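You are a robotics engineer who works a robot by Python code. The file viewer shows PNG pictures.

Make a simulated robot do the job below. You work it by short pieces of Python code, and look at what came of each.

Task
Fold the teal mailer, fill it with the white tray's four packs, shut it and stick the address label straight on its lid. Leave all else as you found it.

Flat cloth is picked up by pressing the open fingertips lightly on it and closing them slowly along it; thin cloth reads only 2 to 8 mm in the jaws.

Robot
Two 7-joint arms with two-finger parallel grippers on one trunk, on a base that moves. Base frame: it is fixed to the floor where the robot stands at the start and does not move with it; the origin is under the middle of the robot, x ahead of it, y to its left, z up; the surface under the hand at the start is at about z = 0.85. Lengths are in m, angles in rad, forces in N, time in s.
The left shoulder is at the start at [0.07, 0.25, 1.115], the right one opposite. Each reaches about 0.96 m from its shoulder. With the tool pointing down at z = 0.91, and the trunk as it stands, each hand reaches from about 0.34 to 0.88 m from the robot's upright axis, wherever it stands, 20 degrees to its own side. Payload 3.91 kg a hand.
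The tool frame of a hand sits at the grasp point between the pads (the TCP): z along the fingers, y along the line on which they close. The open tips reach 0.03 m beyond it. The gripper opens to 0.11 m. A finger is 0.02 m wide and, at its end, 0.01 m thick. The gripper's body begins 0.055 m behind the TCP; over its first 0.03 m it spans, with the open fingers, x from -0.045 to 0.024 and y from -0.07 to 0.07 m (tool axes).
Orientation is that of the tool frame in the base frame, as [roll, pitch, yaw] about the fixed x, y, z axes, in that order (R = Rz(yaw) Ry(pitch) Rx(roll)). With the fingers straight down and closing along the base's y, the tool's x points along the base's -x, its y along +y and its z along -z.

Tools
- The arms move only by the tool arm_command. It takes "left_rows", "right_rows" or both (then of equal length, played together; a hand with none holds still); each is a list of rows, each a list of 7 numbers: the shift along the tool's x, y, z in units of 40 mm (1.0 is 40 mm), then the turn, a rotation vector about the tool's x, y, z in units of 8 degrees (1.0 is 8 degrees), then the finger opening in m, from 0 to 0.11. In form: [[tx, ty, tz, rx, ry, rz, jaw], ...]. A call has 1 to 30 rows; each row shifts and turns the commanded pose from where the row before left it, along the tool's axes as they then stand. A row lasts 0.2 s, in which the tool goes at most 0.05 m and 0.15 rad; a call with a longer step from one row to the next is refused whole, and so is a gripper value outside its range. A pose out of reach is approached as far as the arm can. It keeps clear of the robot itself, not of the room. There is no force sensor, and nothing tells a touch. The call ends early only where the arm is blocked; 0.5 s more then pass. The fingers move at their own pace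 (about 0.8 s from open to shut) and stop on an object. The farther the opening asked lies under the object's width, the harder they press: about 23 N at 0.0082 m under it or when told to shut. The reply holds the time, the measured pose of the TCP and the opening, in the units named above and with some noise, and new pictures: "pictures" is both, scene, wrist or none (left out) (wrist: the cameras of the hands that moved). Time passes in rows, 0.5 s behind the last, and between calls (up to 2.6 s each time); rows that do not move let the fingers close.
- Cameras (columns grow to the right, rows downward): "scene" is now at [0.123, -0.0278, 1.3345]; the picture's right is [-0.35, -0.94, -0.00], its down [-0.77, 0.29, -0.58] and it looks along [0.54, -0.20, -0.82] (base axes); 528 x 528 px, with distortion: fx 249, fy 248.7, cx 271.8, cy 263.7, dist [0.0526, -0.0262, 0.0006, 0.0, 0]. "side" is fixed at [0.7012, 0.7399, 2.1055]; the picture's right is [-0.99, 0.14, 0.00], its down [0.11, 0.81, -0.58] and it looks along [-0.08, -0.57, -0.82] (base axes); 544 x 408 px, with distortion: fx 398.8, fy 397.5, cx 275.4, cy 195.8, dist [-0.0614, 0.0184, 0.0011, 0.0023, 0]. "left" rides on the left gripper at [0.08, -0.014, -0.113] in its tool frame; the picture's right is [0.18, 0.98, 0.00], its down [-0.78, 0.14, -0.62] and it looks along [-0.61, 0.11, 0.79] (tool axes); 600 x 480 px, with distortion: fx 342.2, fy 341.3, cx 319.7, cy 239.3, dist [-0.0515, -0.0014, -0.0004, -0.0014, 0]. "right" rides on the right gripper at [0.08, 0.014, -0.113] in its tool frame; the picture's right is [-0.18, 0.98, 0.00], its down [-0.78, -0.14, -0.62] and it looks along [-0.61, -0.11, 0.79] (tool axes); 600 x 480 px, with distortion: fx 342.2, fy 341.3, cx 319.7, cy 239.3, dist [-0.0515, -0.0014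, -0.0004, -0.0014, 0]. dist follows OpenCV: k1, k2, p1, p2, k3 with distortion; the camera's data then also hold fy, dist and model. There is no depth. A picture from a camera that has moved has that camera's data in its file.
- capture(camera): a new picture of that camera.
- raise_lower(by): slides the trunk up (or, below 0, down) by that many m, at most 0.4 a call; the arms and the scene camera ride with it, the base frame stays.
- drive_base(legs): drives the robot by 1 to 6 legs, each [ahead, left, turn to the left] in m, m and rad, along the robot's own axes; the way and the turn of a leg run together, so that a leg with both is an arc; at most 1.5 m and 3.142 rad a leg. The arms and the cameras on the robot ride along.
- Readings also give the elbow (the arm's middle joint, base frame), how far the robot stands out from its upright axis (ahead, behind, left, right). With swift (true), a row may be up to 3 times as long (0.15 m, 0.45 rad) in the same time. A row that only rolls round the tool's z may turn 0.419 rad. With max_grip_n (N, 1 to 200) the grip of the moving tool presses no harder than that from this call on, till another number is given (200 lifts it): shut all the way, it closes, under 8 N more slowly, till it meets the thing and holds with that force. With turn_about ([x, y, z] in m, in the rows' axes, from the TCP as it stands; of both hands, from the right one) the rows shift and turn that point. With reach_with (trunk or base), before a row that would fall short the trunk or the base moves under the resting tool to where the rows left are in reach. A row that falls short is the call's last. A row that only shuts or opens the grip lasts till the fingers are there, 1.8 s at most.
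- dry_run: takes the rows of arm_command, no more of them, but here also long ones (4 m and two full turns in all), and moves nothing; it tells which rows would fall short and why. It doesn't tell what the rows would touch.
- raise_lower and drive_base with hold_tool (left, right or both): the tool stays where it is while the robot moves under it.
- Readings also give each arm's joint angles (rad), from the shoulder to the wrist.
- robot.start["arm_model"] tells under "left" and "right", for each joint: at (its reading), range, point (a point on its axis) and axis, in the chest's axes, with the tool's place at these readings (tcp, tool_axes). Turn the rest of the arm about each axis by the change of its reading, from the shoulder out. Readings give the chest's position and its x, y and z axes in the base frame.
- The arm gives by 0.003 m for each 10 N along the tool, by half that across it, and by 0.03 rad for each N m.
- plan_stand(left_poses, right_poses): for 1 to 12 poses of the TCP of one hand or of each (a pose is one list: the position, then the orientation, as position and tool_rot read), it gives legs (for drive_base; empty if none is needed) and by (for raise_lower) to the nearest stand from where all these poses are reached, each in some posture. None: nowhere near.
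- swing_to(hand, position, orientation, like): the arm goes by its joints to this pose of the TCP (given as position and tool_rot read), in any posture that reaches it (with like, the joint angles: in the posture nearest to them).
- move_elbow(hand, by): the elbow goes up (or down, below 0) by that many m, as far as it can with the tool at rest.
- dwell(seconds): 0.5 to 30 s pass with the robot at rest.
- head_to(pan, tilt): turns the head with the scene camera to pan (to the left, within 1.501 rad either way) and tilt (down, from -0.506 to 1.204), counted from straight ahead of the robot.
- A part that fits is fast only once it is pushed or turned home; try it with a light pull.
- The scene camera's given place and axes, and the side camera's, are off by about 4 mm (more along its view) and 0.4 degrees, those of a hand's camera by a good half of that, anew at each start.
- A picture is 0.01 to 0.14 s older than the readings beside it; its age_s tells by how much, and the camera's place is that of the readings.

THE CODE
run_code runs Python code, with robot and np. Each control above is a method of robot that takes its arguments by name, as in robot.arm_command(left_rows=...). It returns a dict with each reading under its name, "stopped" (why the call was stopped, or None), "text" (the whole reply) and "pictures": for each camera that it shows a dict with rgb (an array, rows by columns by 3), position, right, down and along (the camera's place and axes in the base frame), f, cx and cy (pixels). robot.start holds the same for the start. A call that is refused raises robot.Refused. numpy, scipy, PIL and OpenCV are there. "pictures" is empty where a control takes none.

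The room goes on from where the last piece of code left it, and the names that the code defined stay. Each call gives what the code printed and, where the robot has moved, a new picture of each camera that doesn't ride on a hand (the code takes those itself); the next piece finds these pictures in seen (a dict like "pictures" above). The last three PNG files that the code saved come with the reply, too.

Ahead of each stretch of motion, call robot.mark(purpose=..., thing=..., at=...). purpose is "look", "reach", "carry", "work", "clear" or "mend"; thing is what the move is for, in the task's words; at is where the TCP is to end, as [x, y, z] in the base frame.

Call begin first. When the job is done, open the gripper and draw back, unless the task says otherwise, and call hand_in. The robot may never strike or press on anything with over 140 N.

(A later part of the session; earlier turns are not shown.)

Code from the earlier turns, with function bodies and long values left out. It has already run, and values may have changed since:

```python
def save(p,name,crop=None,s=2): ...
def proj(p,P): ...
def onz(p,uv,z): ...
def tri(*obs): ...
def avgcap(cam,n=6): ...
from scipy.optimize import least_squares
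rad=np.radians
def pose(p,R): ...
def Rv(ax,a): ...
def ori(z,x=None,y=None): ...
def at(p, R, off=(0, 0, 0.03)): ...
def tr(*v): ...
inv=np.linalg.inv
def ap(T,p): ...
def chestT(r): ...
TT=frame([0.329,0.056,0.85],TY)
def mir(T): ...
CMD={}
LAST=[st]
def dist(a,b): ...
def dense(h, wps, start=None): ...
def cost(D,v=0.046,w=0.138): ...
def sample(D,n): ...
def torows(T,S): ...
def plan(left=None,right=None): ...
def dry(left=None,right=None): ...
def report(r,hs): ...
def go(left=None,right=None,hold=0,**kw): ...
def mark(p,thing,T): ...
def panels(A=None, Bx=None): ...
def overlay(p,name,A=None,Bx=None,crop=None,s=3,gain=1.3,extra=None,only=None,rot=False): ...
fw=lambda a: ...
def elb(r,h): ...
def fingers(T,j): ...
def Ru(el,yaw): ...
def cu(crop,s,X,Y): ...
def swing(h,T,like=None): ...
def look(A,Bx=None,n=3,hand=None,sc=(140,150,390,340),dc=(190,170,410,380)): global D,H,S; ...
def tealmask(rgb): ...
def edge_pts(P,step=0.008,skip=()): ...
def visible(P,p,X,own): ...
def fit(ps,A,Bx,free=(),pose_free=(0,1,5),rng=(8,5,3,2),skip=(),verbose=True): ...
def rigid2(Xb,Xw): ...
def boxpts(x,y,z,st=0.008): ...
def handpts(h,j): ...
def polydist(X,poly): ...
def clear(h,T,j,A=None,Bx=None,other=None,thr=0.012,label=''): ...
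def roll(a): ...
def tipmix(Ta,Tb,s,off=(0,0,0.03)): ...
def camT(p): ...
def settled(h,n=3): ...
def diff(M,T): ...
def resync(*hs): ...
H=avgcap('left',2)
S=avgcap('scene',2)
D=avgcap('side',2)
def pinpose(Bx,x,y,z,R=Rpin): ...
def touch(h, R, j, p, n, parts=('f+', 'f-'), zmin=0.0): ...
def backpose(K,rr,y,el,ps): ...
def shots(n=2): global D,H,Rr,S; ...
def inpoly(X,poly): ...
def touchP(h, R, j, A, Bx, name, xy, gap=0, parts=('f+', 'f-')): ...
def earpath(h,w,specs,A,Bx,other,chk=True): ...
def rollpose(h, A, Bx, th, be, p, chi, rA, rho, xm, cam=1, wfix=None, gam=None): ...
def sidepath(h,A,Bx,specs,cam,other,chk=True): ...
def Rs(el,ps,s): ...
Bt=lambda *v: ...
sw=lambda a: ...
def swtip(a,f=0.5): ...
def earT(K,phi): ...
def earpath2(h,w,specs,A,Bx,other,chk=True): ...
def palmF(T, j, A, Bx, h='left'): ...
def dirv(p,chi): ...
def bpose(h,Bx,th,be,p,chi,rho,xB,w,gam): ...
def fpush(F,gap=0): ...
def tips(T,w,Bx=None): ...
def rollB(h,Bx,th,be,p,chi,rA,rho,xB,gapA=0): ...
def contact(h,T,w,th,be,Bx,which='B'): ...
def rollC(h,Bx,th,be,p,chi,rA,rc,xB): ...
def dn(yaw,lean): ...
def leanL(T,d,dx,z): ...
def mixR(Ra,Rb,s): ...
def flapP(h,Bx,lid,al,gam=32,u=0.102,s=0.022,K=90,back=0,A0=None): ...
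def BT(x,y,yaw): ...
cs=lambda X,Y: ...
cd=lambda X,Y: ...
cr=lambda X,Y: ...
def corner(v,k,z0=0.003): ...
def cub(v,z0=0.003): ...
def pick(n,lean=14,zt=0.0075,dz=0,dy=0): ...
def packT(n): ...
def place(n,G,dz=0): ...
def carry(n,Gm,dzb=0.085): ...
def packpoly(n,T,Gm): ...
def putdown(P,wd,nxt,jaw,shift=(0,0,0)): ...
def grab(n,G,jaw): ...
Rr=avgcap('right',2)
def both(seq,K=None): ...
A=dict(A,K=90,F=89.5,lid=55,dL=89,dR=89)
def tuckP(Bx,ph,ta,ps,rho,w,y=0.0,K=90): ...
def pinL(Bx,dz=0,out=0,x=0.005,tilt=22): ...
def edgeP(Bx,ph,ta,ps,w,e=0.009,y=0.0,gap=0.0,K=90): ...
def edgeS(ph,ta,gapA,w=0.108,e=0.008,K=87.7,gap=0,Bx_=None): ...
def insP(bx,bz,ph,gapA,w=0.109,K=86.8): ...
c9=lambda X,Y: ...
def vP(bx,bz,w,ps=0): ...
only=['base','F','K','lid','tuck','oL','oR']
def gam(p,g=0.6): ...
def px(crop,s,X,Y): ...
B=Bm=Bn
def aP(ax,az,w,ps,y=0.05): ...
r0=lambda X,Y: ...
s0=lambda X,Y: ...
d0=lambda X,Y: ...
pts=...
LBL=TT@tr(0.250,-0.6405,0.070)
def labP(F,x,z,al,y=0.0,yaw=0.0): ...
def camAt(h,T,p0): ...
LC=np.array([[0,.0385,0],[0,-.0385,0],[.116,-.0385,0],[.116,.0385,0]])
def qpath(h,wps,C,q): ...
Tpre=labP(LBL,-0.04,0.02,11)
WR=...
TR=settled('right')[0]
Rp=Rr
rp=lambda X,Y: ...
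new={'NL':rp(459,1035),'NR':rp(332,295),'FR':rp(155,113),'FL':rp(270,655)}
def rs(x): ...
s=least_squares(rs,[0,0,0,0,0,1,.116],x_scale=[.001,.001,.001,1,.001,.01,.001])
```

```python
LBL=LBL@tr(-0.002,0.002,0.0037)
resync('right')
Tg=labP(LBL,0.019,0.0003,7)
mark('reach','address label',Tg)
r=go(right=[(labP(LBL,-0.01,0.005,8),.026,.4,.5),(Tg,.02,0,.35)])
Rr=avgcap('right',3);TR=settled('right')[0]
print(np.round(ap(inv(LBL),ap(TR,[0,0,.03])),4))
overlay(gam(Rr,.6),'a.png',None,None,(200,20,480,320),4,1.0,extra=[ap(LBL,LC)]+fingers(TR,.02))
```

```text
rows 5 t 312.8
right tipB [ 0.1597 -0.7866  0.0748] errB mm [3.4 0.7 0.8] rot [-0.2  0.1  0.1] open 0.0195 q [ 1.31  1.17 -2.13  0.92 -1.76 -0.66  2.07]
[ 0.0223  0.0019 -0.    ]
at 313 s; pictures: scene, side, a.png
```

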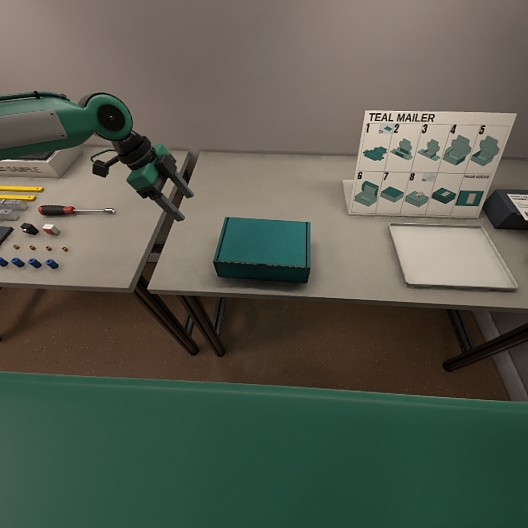

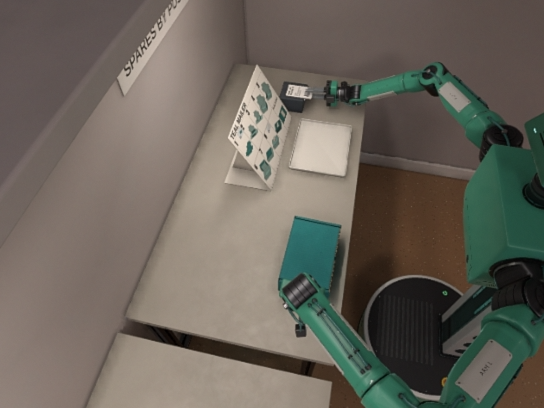

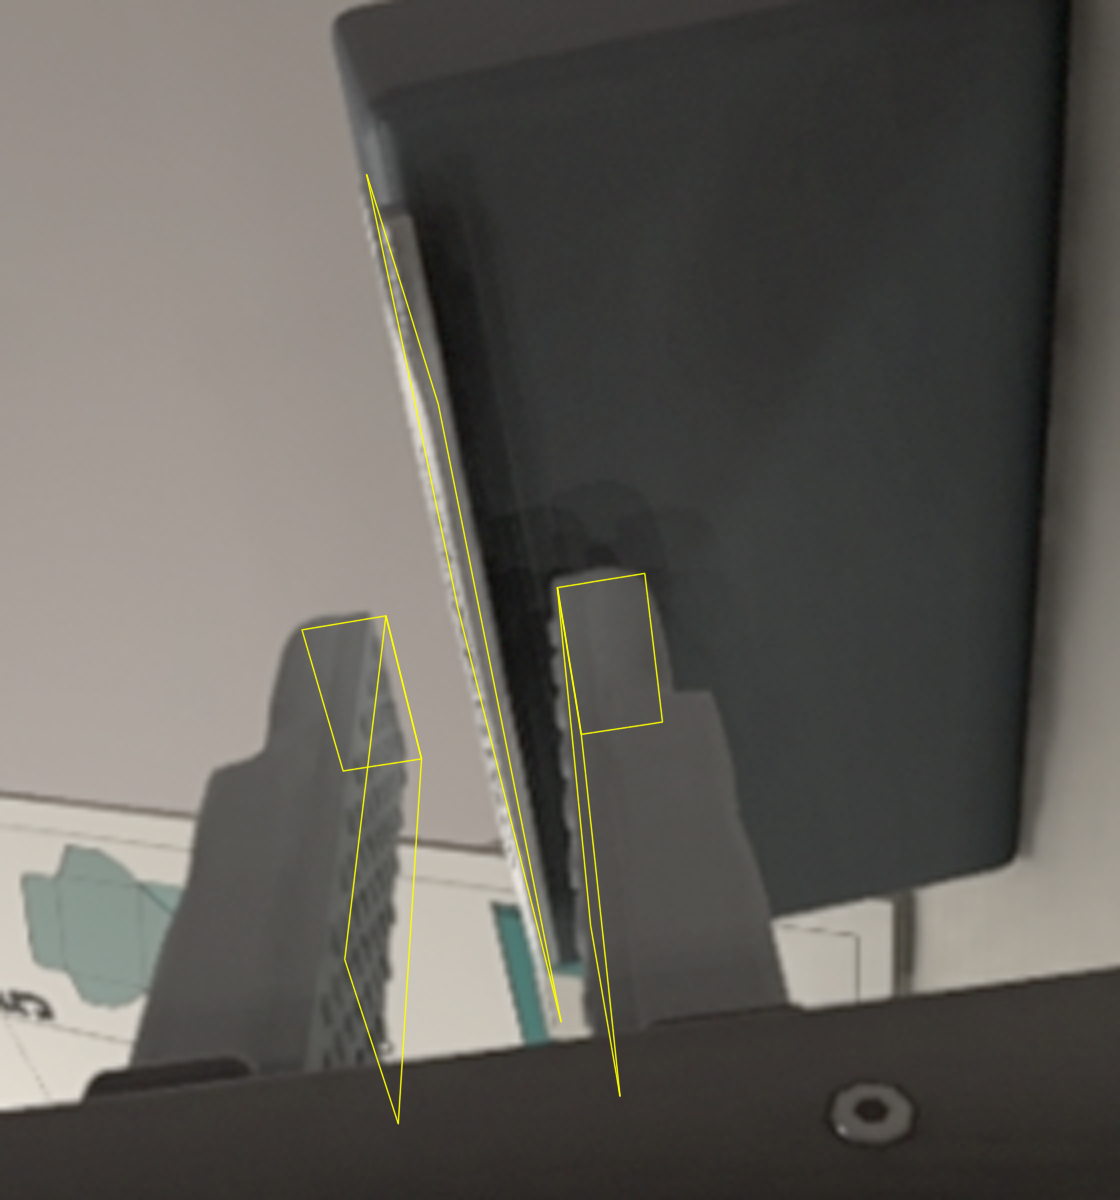

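```python
mark('reach','address label',CMD['right'])
r=go(right=[(CMD['right'],0.0,0,1)],hold=1)
TGm=settled('right')[0]
Tl1=labP(LBL,0.020,0.028,11)
mark('carry','address label',Tl1)
r=go(right=[(Tl1,0,0,.2)])
ps=shots(3);TR=settled('right')[0]
print(np.round(ap(inv(LBL),ap(TR,[0,0,.03])),4))
save(gam(Rr,.6),'a.png',(200,0,500,320),3.5);save(gam(D),'b.png',(270,65,370,125),10)
```

```text
rows 2 t 313.5
right tipB [ 0.1582 -0.7855  0.0758] errB mm [1.9 1.9 1.5] rot [-0.  -0.6  0.2] open 0.0003 q [ 1.31  1.17 -2.13  0.92 -1.76 -0.67  2.07]
rows 5 t 314.8
right tipB [ 0.1599 -0.7848  0.1022] errB mm [2.6 2.6 0.4] rot [ 0.  -0.2  0. ] open 0.0003 q [ 1.44  1.23 -2.16  1.01 -1.87 -0.52  2.13]
[0.0235 0.0022 0.0273]
at 315 s; pictures: scene, side, a.png, b.png
```

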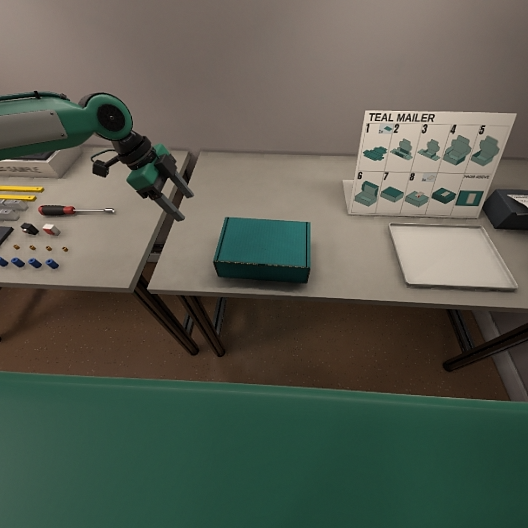

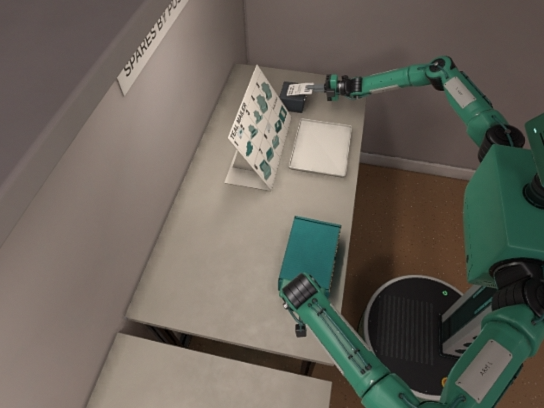

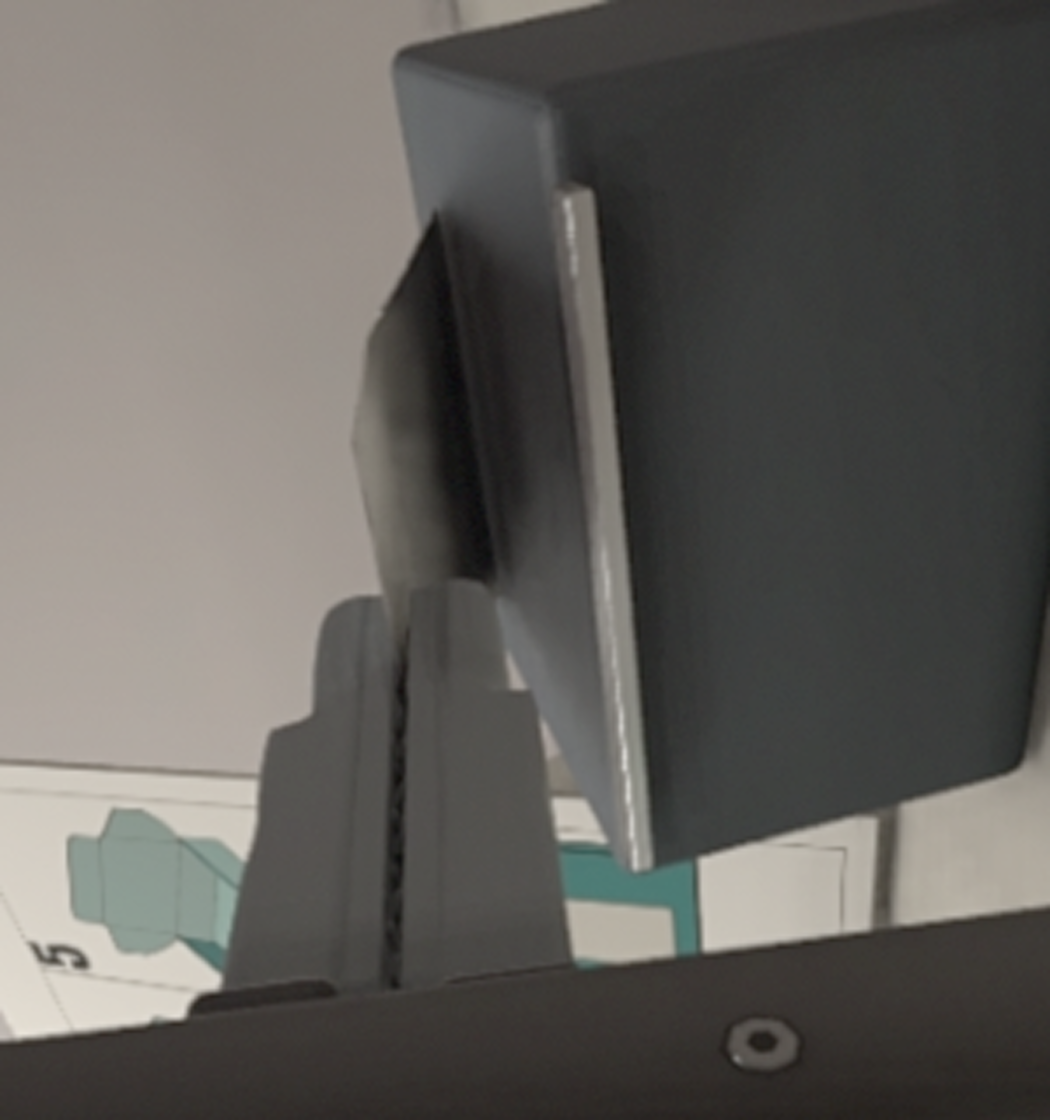

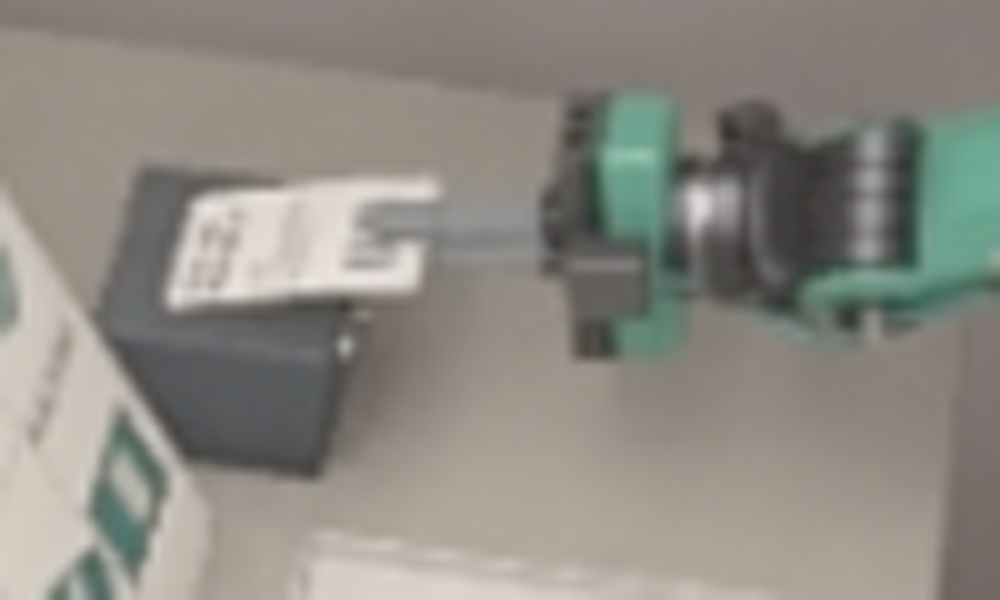

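```python
Tl2=labP(LBL,-0.015,0.085,8,0.02)
mark('carry','address label',Tl2)
r=go(right=[(labP(LBL,0.016,0.06,10),0,.4,.35),(Tl2,0,0,.5)])
ps=shots(4);TR=settled('right')[0]
print(np.round(ap(inv(LBL),ap(TR,[0,0,.03])),4))
save(gam(Rr,.6),'a.png',(200,0,500,320),3.5);save(gam(D),'b.png',(270,55,370,115),10)
```

```text
rows 5 t 316.3
right tipB [ 0.1221 -0.7677  0.1587] errB mm [0.3 0.4 0. ] rot [-0.1  0.1  0.3] open 0.0003 q [ 1.55  1.42 -2.09  1.28 -1.86 -0.42  1.96]
[-0.0147  0.0205  0.0853]
at 316 s; pictures: scene, side, a.png, b.png
```

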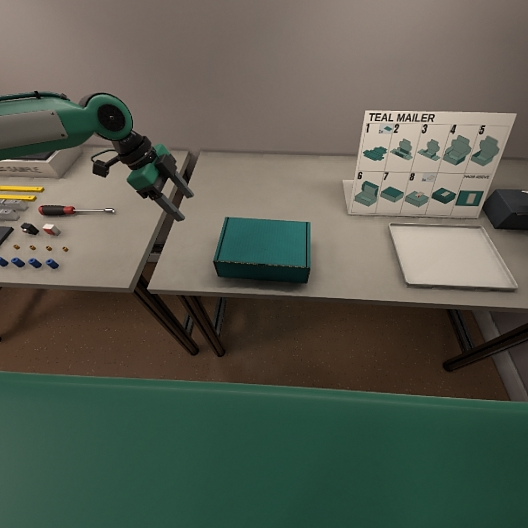

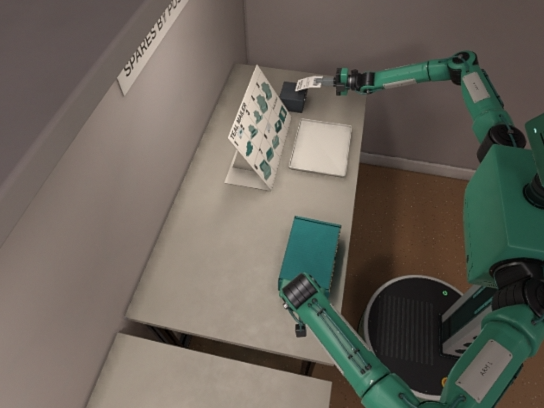

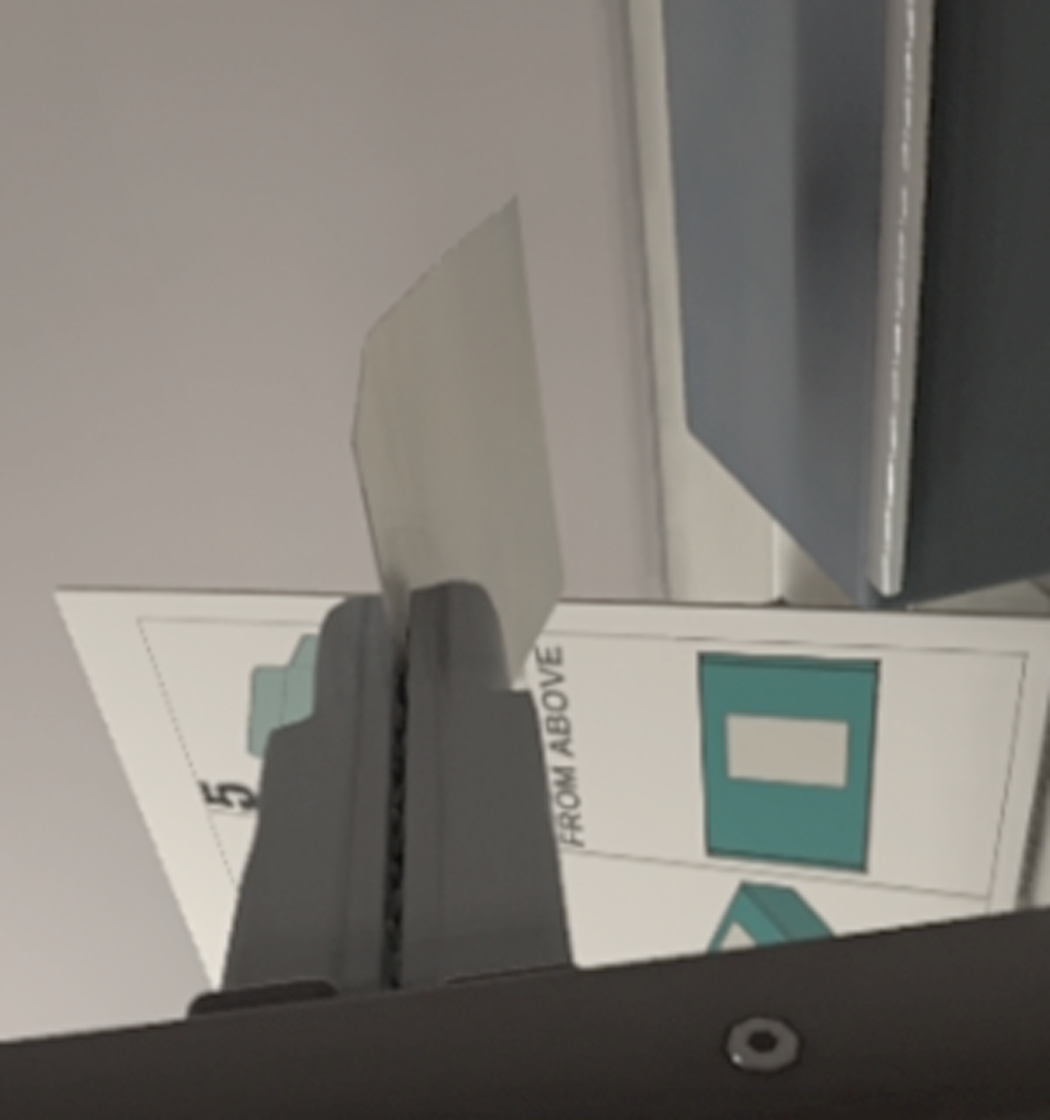

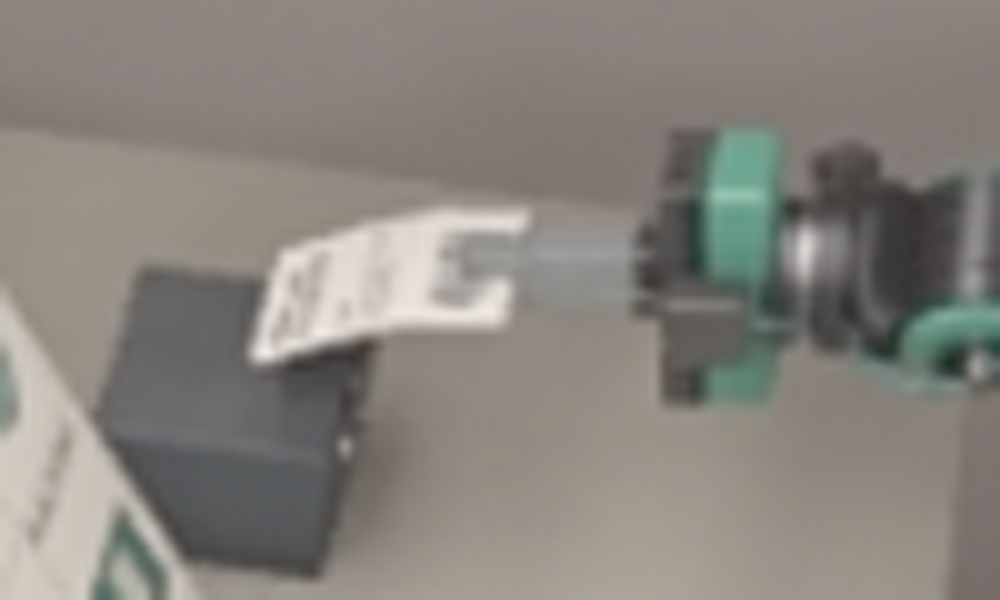

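```python
Rl=Rr;TRl=TR
SEG=0.116/3;HW=0.0385
def labF(T,ov,dy,yaw,roll=0):  # frame at the near edge's middle, x along the label, z up
    return T@pose([0,0,0.03],np.array([[0,0,1],[-1,0,0],[0,-1,0]]).T)@pose([-ov,dy,0],Rv([0,0,1],yaw)@Rv([1,0,0],roll))
def labS(F,t1,t2):
    p=[np.zeros(3)]
    for a in (0,t1,t1+t2): p.append(p[-1]+SEG*np.array([np.cos(rad(a)),0,-np.sin(rad(a))]))
    p=np.array(p);return ap(F,p+[0,HW,0]),ap(F,p+[0,-HW,0])
def labPolys(F,t1,t2):
    L,R=labS(F,t1,t2);return [np.array([L[i],L[i+1],R[i+1],R[i]]) for i in range(3)]
q_=lambda X,Y:px((200,0),3.5,X,Y)
obs=[('R',0,q_(352,441)),('R',1,q_(366,338)),('R',3,q_(517,195)),('L',3,q_(565,588))]
def rs(x):
    L,R=labS(labF(TRl,*x[:3],x[5]),x[3],x[4]);return np.r_[np.concatenate([proj(Rl,(L if s=='L' else R)[i])-uv for s,i,uv in obs]),(x[3]-3*x[4])*0.03,x[5]*.3]
s=least_squares(rs,[.022,-.002,0,15,5,0],x_scale=[.001,.001,1,1,1,1]);print(np.round(s.x,4),np.round(s.fun,1));LX=s.x
overlay(gam(Rl,.6),'a.png',None,None,(250,30,400,230),5,1.0,extra=labPolys(labF(TRl,*LX[:3],LX[5]),LX[3],LX[4]))
AC=dict(A,K=90,lid=90,tuck=90)
a_,Bf=fit([S,D,H],AC,Bm,free=(),skip=('tuck','dL','dR','iL','iR','eKL','eKR','eFL','eFR'))
overlay(gam(S),'b.png',AC,Bf,(205,205,325,295),9,1.0,only=only[:4]+only[5:])
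overlay(gam(H,.8),'c.png',AC,Bf,(180,30,480,290),3.5,1.0,only=only[:4]+only[5:])
```

```text
[ 0.0239 -0.0011  0.0673 15.5236  4.7008 -0.4587] [ 0.3  0.2  0.3 -0.5 -0.5 -0.   0.6  0.2  0.  -0.1]
fit: n [43, 35, 35] med res 0.41 pose in table [0.1285 0.1521 0.    ] rpy [ 0.    0.   -1.31] {}
at 316 s; pictures: a.png, b.png, c.png
```

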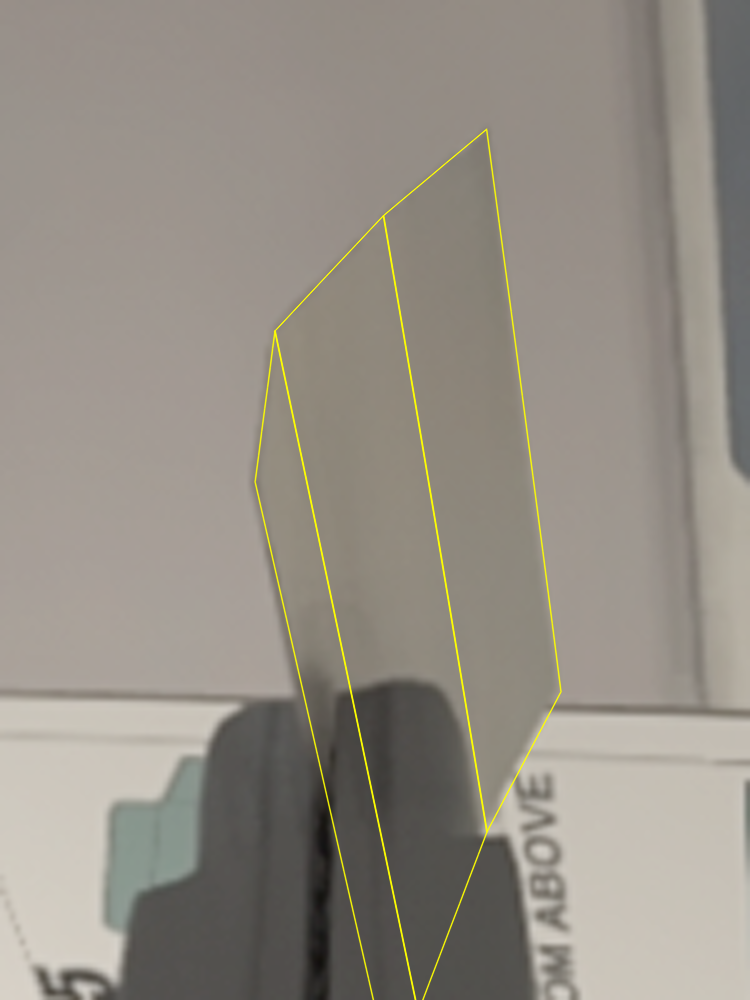

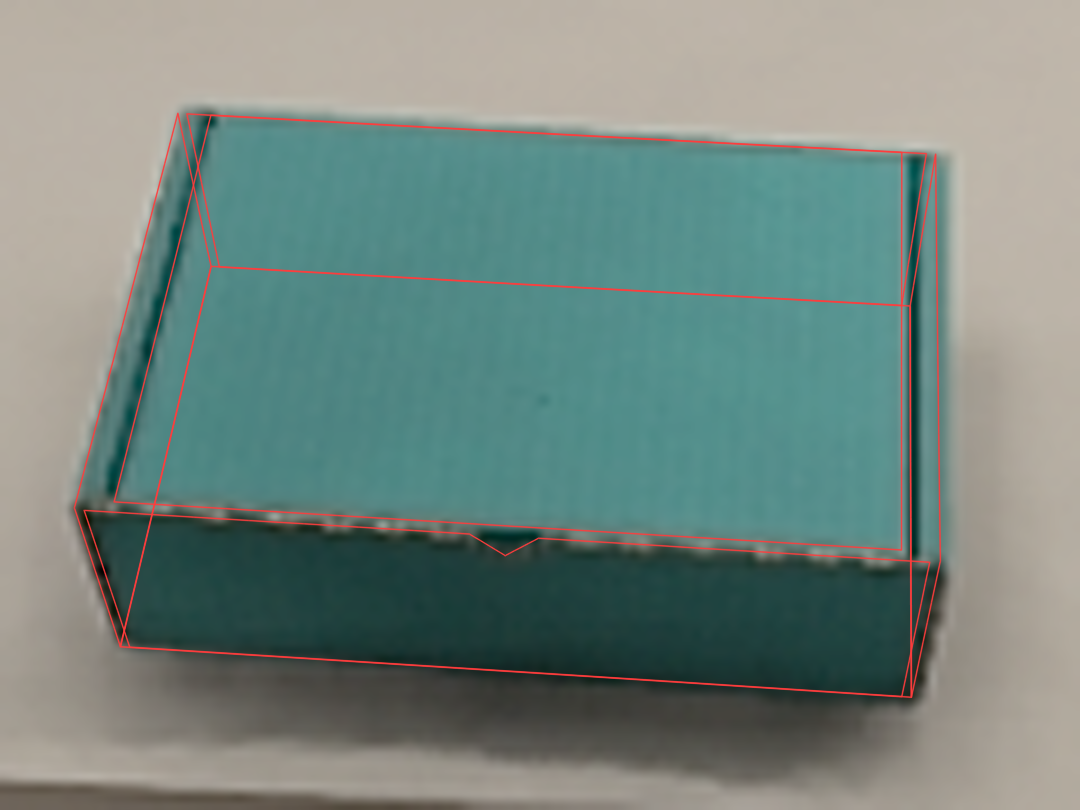

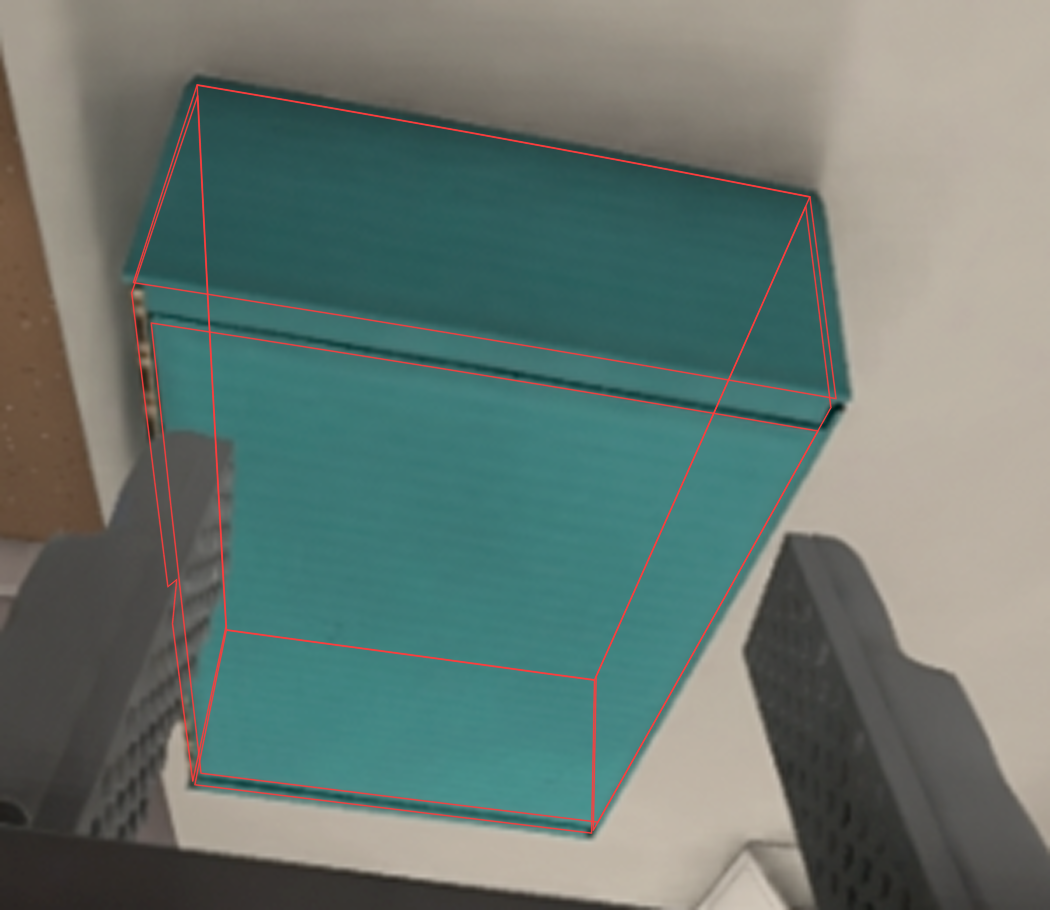

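```python
B=Bm=Bf
LID=Bm@tr(0,-0.019,0.078)   # middle of the label's place
Th=labP(LID,-0.0252,0.054,10,0.001)
WR=[(labP(TT,0.17,-0.25,10)if False else labP(TT,0.17,0.17,6,-0.3),0,.45,.9),(labP(LID,-0.025,0.08,10,-0.04),0,.35,.8),(Th,0,0,.45)]
r=LAST[0];print(np.round(qpath('right',WR,chestT(r),np.array(r['right_joint angles']))[::2],2))
rr=dry(right=WR)
for T,j in plan(right=WR)['right'][-10::2]:
    clear('right',T,j,AC,Bm,(CMD['left'],.07),0.025,str(np.round(ap(inv(Bm),labS(labF(T,*LX[:3]),LX[3],LX[4])[0][3]),3)))
if rr['text'].startswith('every'):
    mark('carry','address label',Th)
    r=go(right=WR)
    ps=shots(5);TR=settled('right')[0]
    pl=labPolys(labF(TR,*LX[:3],LX[5]),LX[3],LX[4]);tg=ap(LID,LC-[.058,0,0])
    print(np.round(ap(inv(LID),pl[2]),4),np.round(ap(inv(LID),pl[0]),4))
    overlay(gam(S),'a.png',AC,Bm,(205,205,325,295),9,1.0,only=['lid'],extra=pl)
    overlay(gam(H,.8),'b.png',AC,Bm,(180,30,480,290),3.5,1.0,only=['lid'],extra=pl)
    overlay(gam(Rr,.8),'c.png',AC,Bm,None,2,1.0,only=['lid','F'],extra=pl+[tg])
```

```text
[[ 1.49  1.43 -2.02  1.34 -1.75 -0.4   1.84  0.  ]
 [ 1.43  1.49 -1.94  1.61 -1.24 -0.4   1.25  0.  ]
 [ 1.39  1.49 -1.9   1.83 -0.87 -0.53  0.83  0.  ]
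 [ 1.34  1.44 -1.87  2.01 -0.67 -0.71  0.59  0.  ]
 [ 1.28  1.34 -1.83  2.14 -0.56 -0.91  0.44  0.  ]
 [ 1.22  1.2  -1.79  2.24 -0.48 -1.12  0.32  0.  ]
 [ 1.16  1.03 -1.74  2.28 -0.43 -1.33  0.22  0.  ]
 [ 1.1   0.82 -1.69  2.28 -0.41 -1.51  0.12  0.  ]
 [ 1.05  0.62 -1.64  2.24 -0.41 -1.66  0.04  0.  ]
 [ 0.99  0.45 -1.6   2.17 -0.43 -1.75 -0.03  0.  ]
 [ 0.93  0.32 -1.57  2.09 -0.48 -1.78 -0.09  0.  ]
 [ 0.86  0.25 -1.54  2.01 -0.54 -1.75 -0.12  0.  ]]
dry n=23: every row is in reach
[ 0.097 -0.215  0.128] 
[ 0.083 -0.145  0.125] 
[ 0.07  -0.081  0.121] 
[ 0.06  -0.028  0.116] 
[0.058 0.011 0.099] 
rows 23 t 321.9
right tipB [-0.0254 -0.0183  0.1335] errB mm [-0.3 -0.4  1.5] rot [-0.1 -0.   0.2] open 0.0003 q [ 1.23  0.2  -1.88  2.03 -0.23 -1.9   0.25]
[[ 0.0234  0.0391  0.0344]
 [ 0.0568  0.0392  0.015 ]
 [ 0.0575 -0.0378  0.0157]
 [ 0.024  -0.0379  0.0351]] [[-0.0496  0.0387  0.0577]
 [-0.0115  0.039   0.051 ]
 [-0.0109 -0.038   0.0517]
 [-0.049  -0.0383  0.0584]]
at 322 s; pictures: scene, side, a.png, b.png, c.png
```

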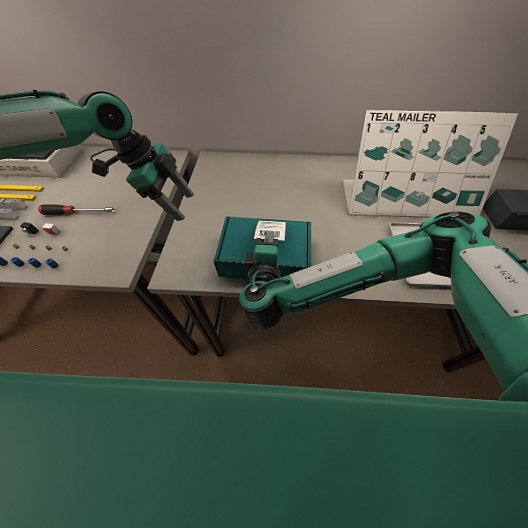

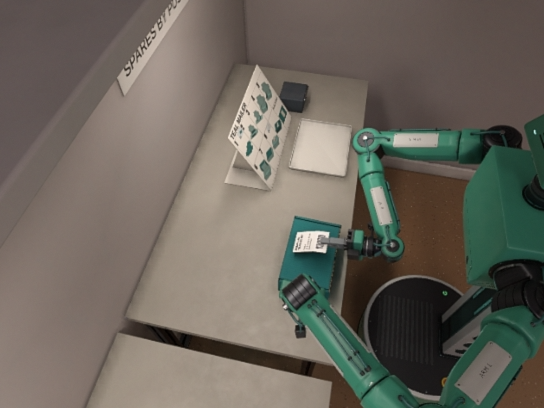

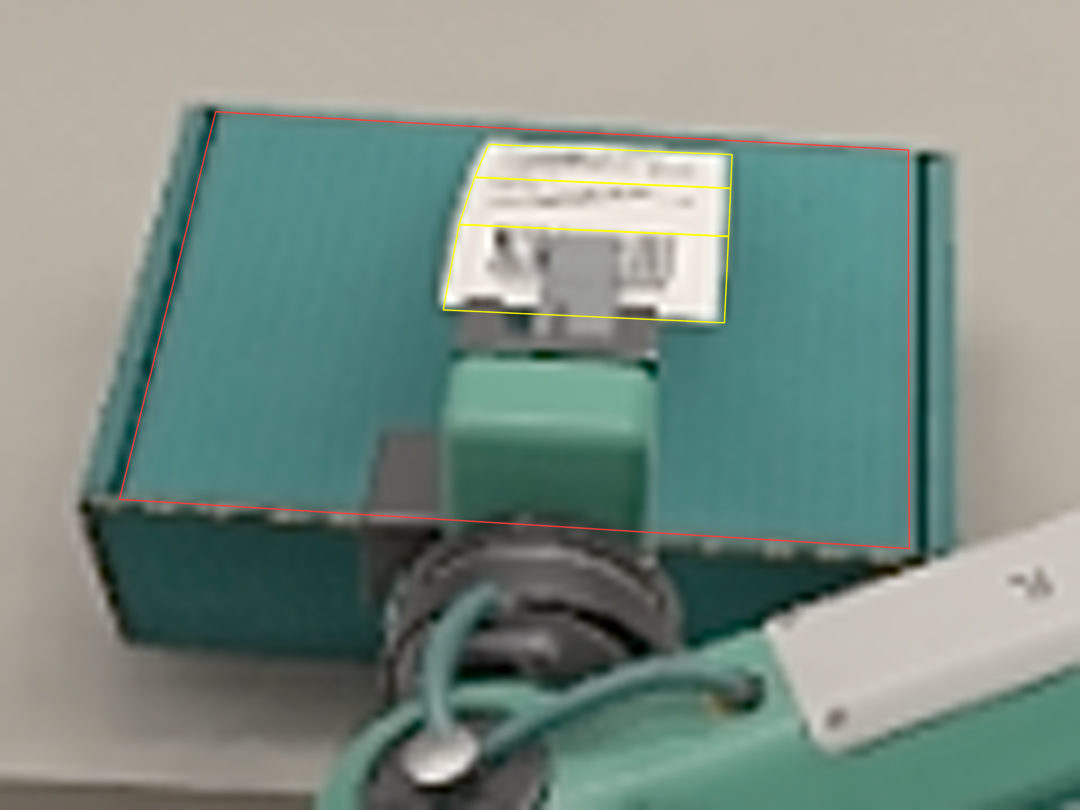

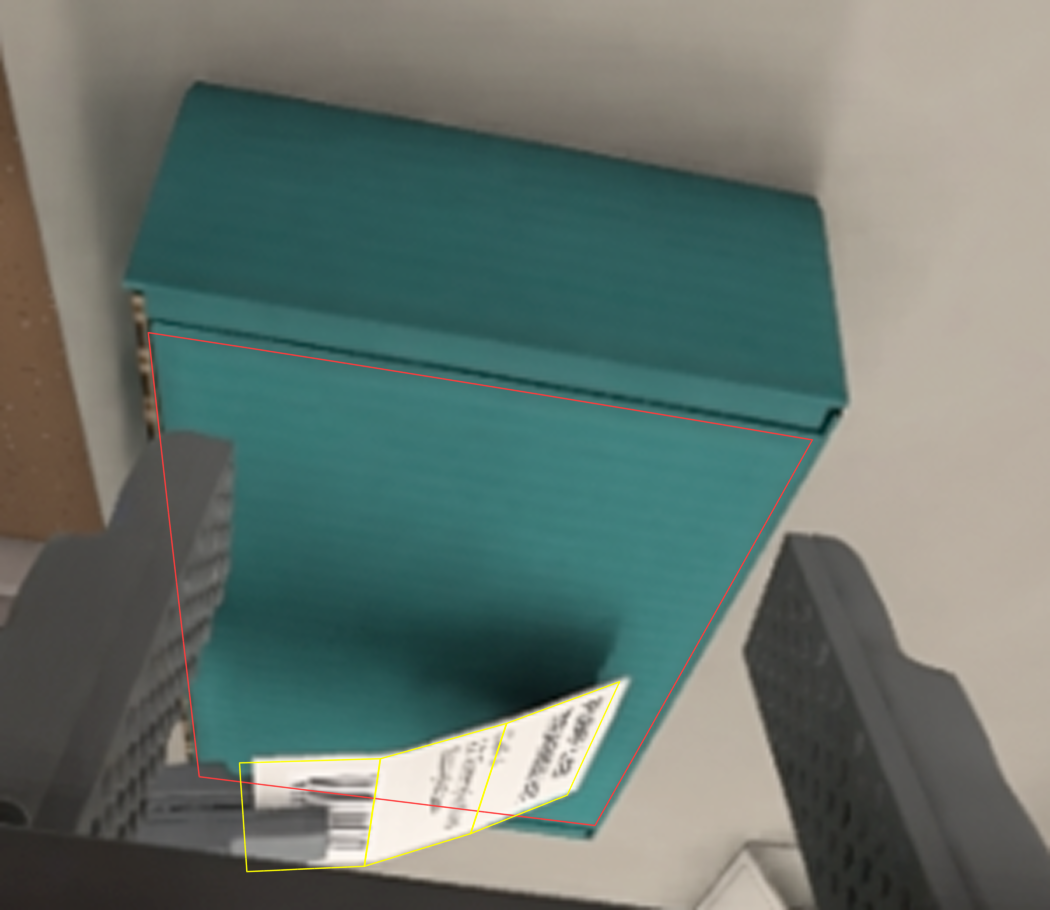

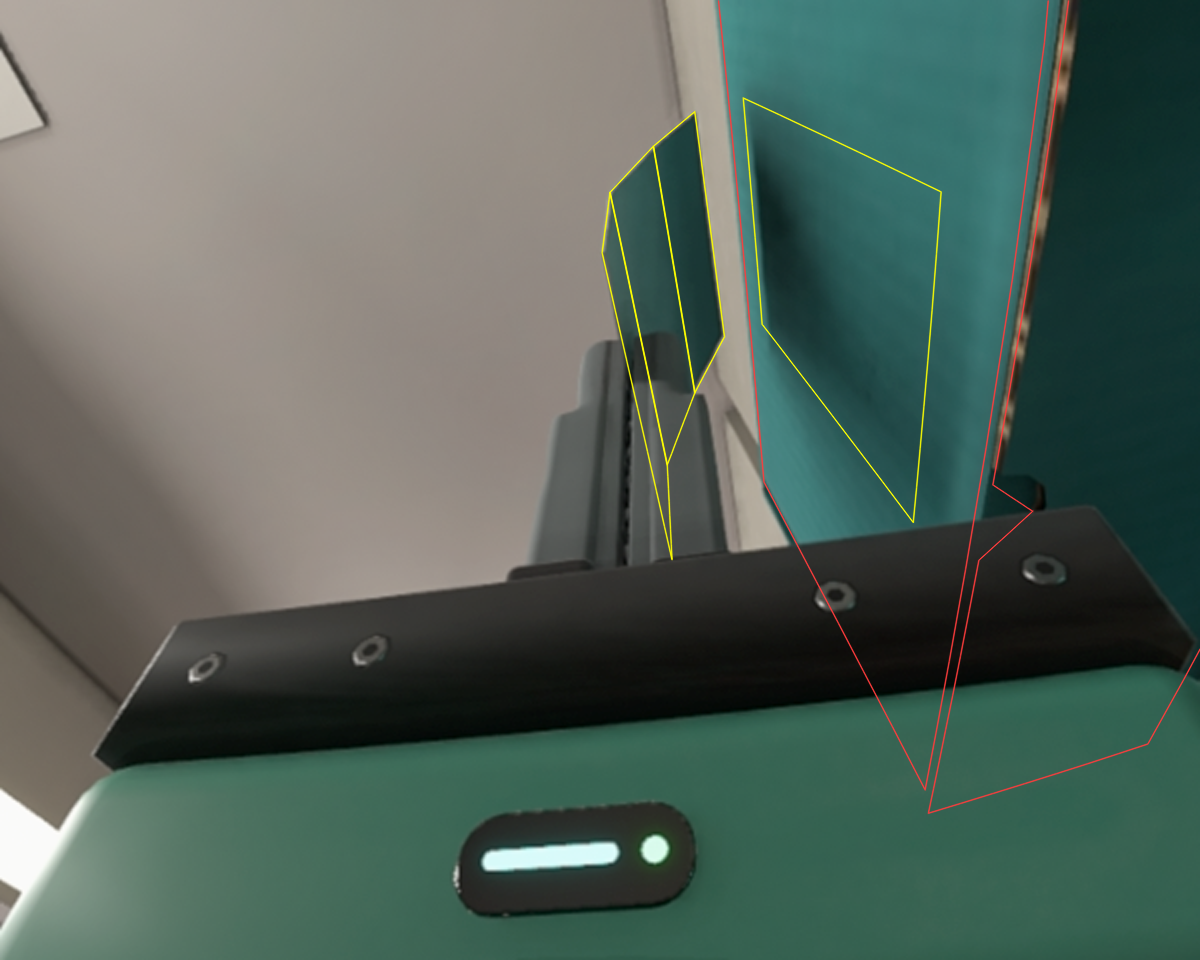

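```python
def prP(x,z,y=0.0,tilt=4):
    d=np.array([0,-np.sin(rad(tilt)),-np.cos(rad(tilt))]);return LID@at(np.array([x,y,z]),ori(d,x=[0,1,0]))
WR=[(labP(LID,-0.0258,0.039,10,0.0005,-0.4),0,.2,.2),(labP(LID,-0.0305,0.026,10,0.0005,-0.4),0,.4,.15),(labP(LID,-0.0325,0.0155,10,0.0005,-0.4),0,0,.12)]
WL=[(prP(0.035,0.085,0.06,10),0.01,.45,1),(prP(0.040,0.028),0,0,.7)]
rr=dry(left=WL,right=WR)
Sx=plan(WL,WR)
for (Tl_,jl),(Tr_,jr) in list(zip(Sx['left'],Sx['right']))[::2]: clear('left',Tl_,jl,AC,Bm,(Tr_,0.0),0.03,str(np.round(ap(inv(LID),ap(Tl_,[0,0,.03])),3)))
clear('right',WR[-1][0],0.006,AC,Bm,None,0.02,'right')
print(robot.dry_run(left_rows=torows(CMD['left'],[(T,0.) for T in(WL[0][0],WL[1][0],prP(.04,-.005),prP(0,-.005),prP(-.04,-.008))]))['text'])
```

```text
dry n=8: every row is in reach
[0.001 0.189 0.105] 
[0.02  0.115 0.093] 
[0.035 0.053 0.073] 
[0.039 0.01  0.037] 
right f+/F 5, f+/lid 2, f+/tuck 6, f-/lid 18
every row is in reach
at 322 s; pictures: scene, side
```

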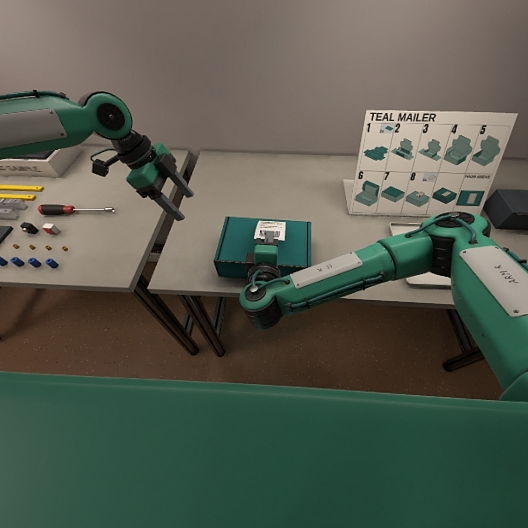

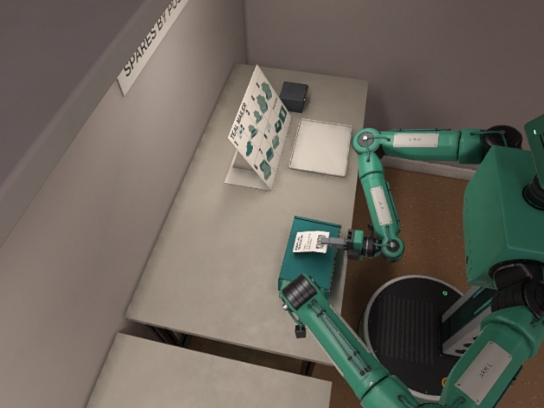

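```python
WR[-1]=(labP(LID,-0.0325,0.016,10,0.0005,-0.4),0,0,.12)
mark('carry','address label',WR[-1][0])
r=go(left=WL,right=WR)
ps=shots(5);TR=settled('right')[0];TL=settled('left')[0]
print(np.round(ap(inv(LID),ap(TR,[0,0,.03])),4),np.round(ap(inv(LID),ap(TL,[0,0,.03])),4))
overlay(gam(S),'a.png',AC,Bm,(205,205,325,295),9,1.0,only=['lid'],extra=[tg])
overlay(gam(H,.8),'b.png',AC,Bm,None,2,1.0,only=['lid'],extra=[tg])
overlay(gam(Rr,.8),'c.png',AC,Bm,(230,20,450,300),4,1.0,only=['lid','F'],extra=[tg])
```

```text
rows 8 t 324.0
left tipB [ 0.0419 -0.0208  0.1068] errB mm [ 2.  -1.9  0.8] rot [ 0.2  0.2 -0. ] open 0.0 q [ 1.8   0.28 -2.05  1.51  1.87 -1.12 -0.48]
right tipB [-0.0328 -0.019   0.0931] errB mm [-0.3 -0.6 -0.9] rot [-0.1 -0.1  0.1] open 0.0003 q [ 1.18  0.18 -1.94  1.98 -0.28 -1.9   0.3 ]
[-0.0324 -0.      0.0143] [ 0.0404 -0.0023  0.0275]
at 324 s; pictures: scene, side, a.png, b.png, c.png
```

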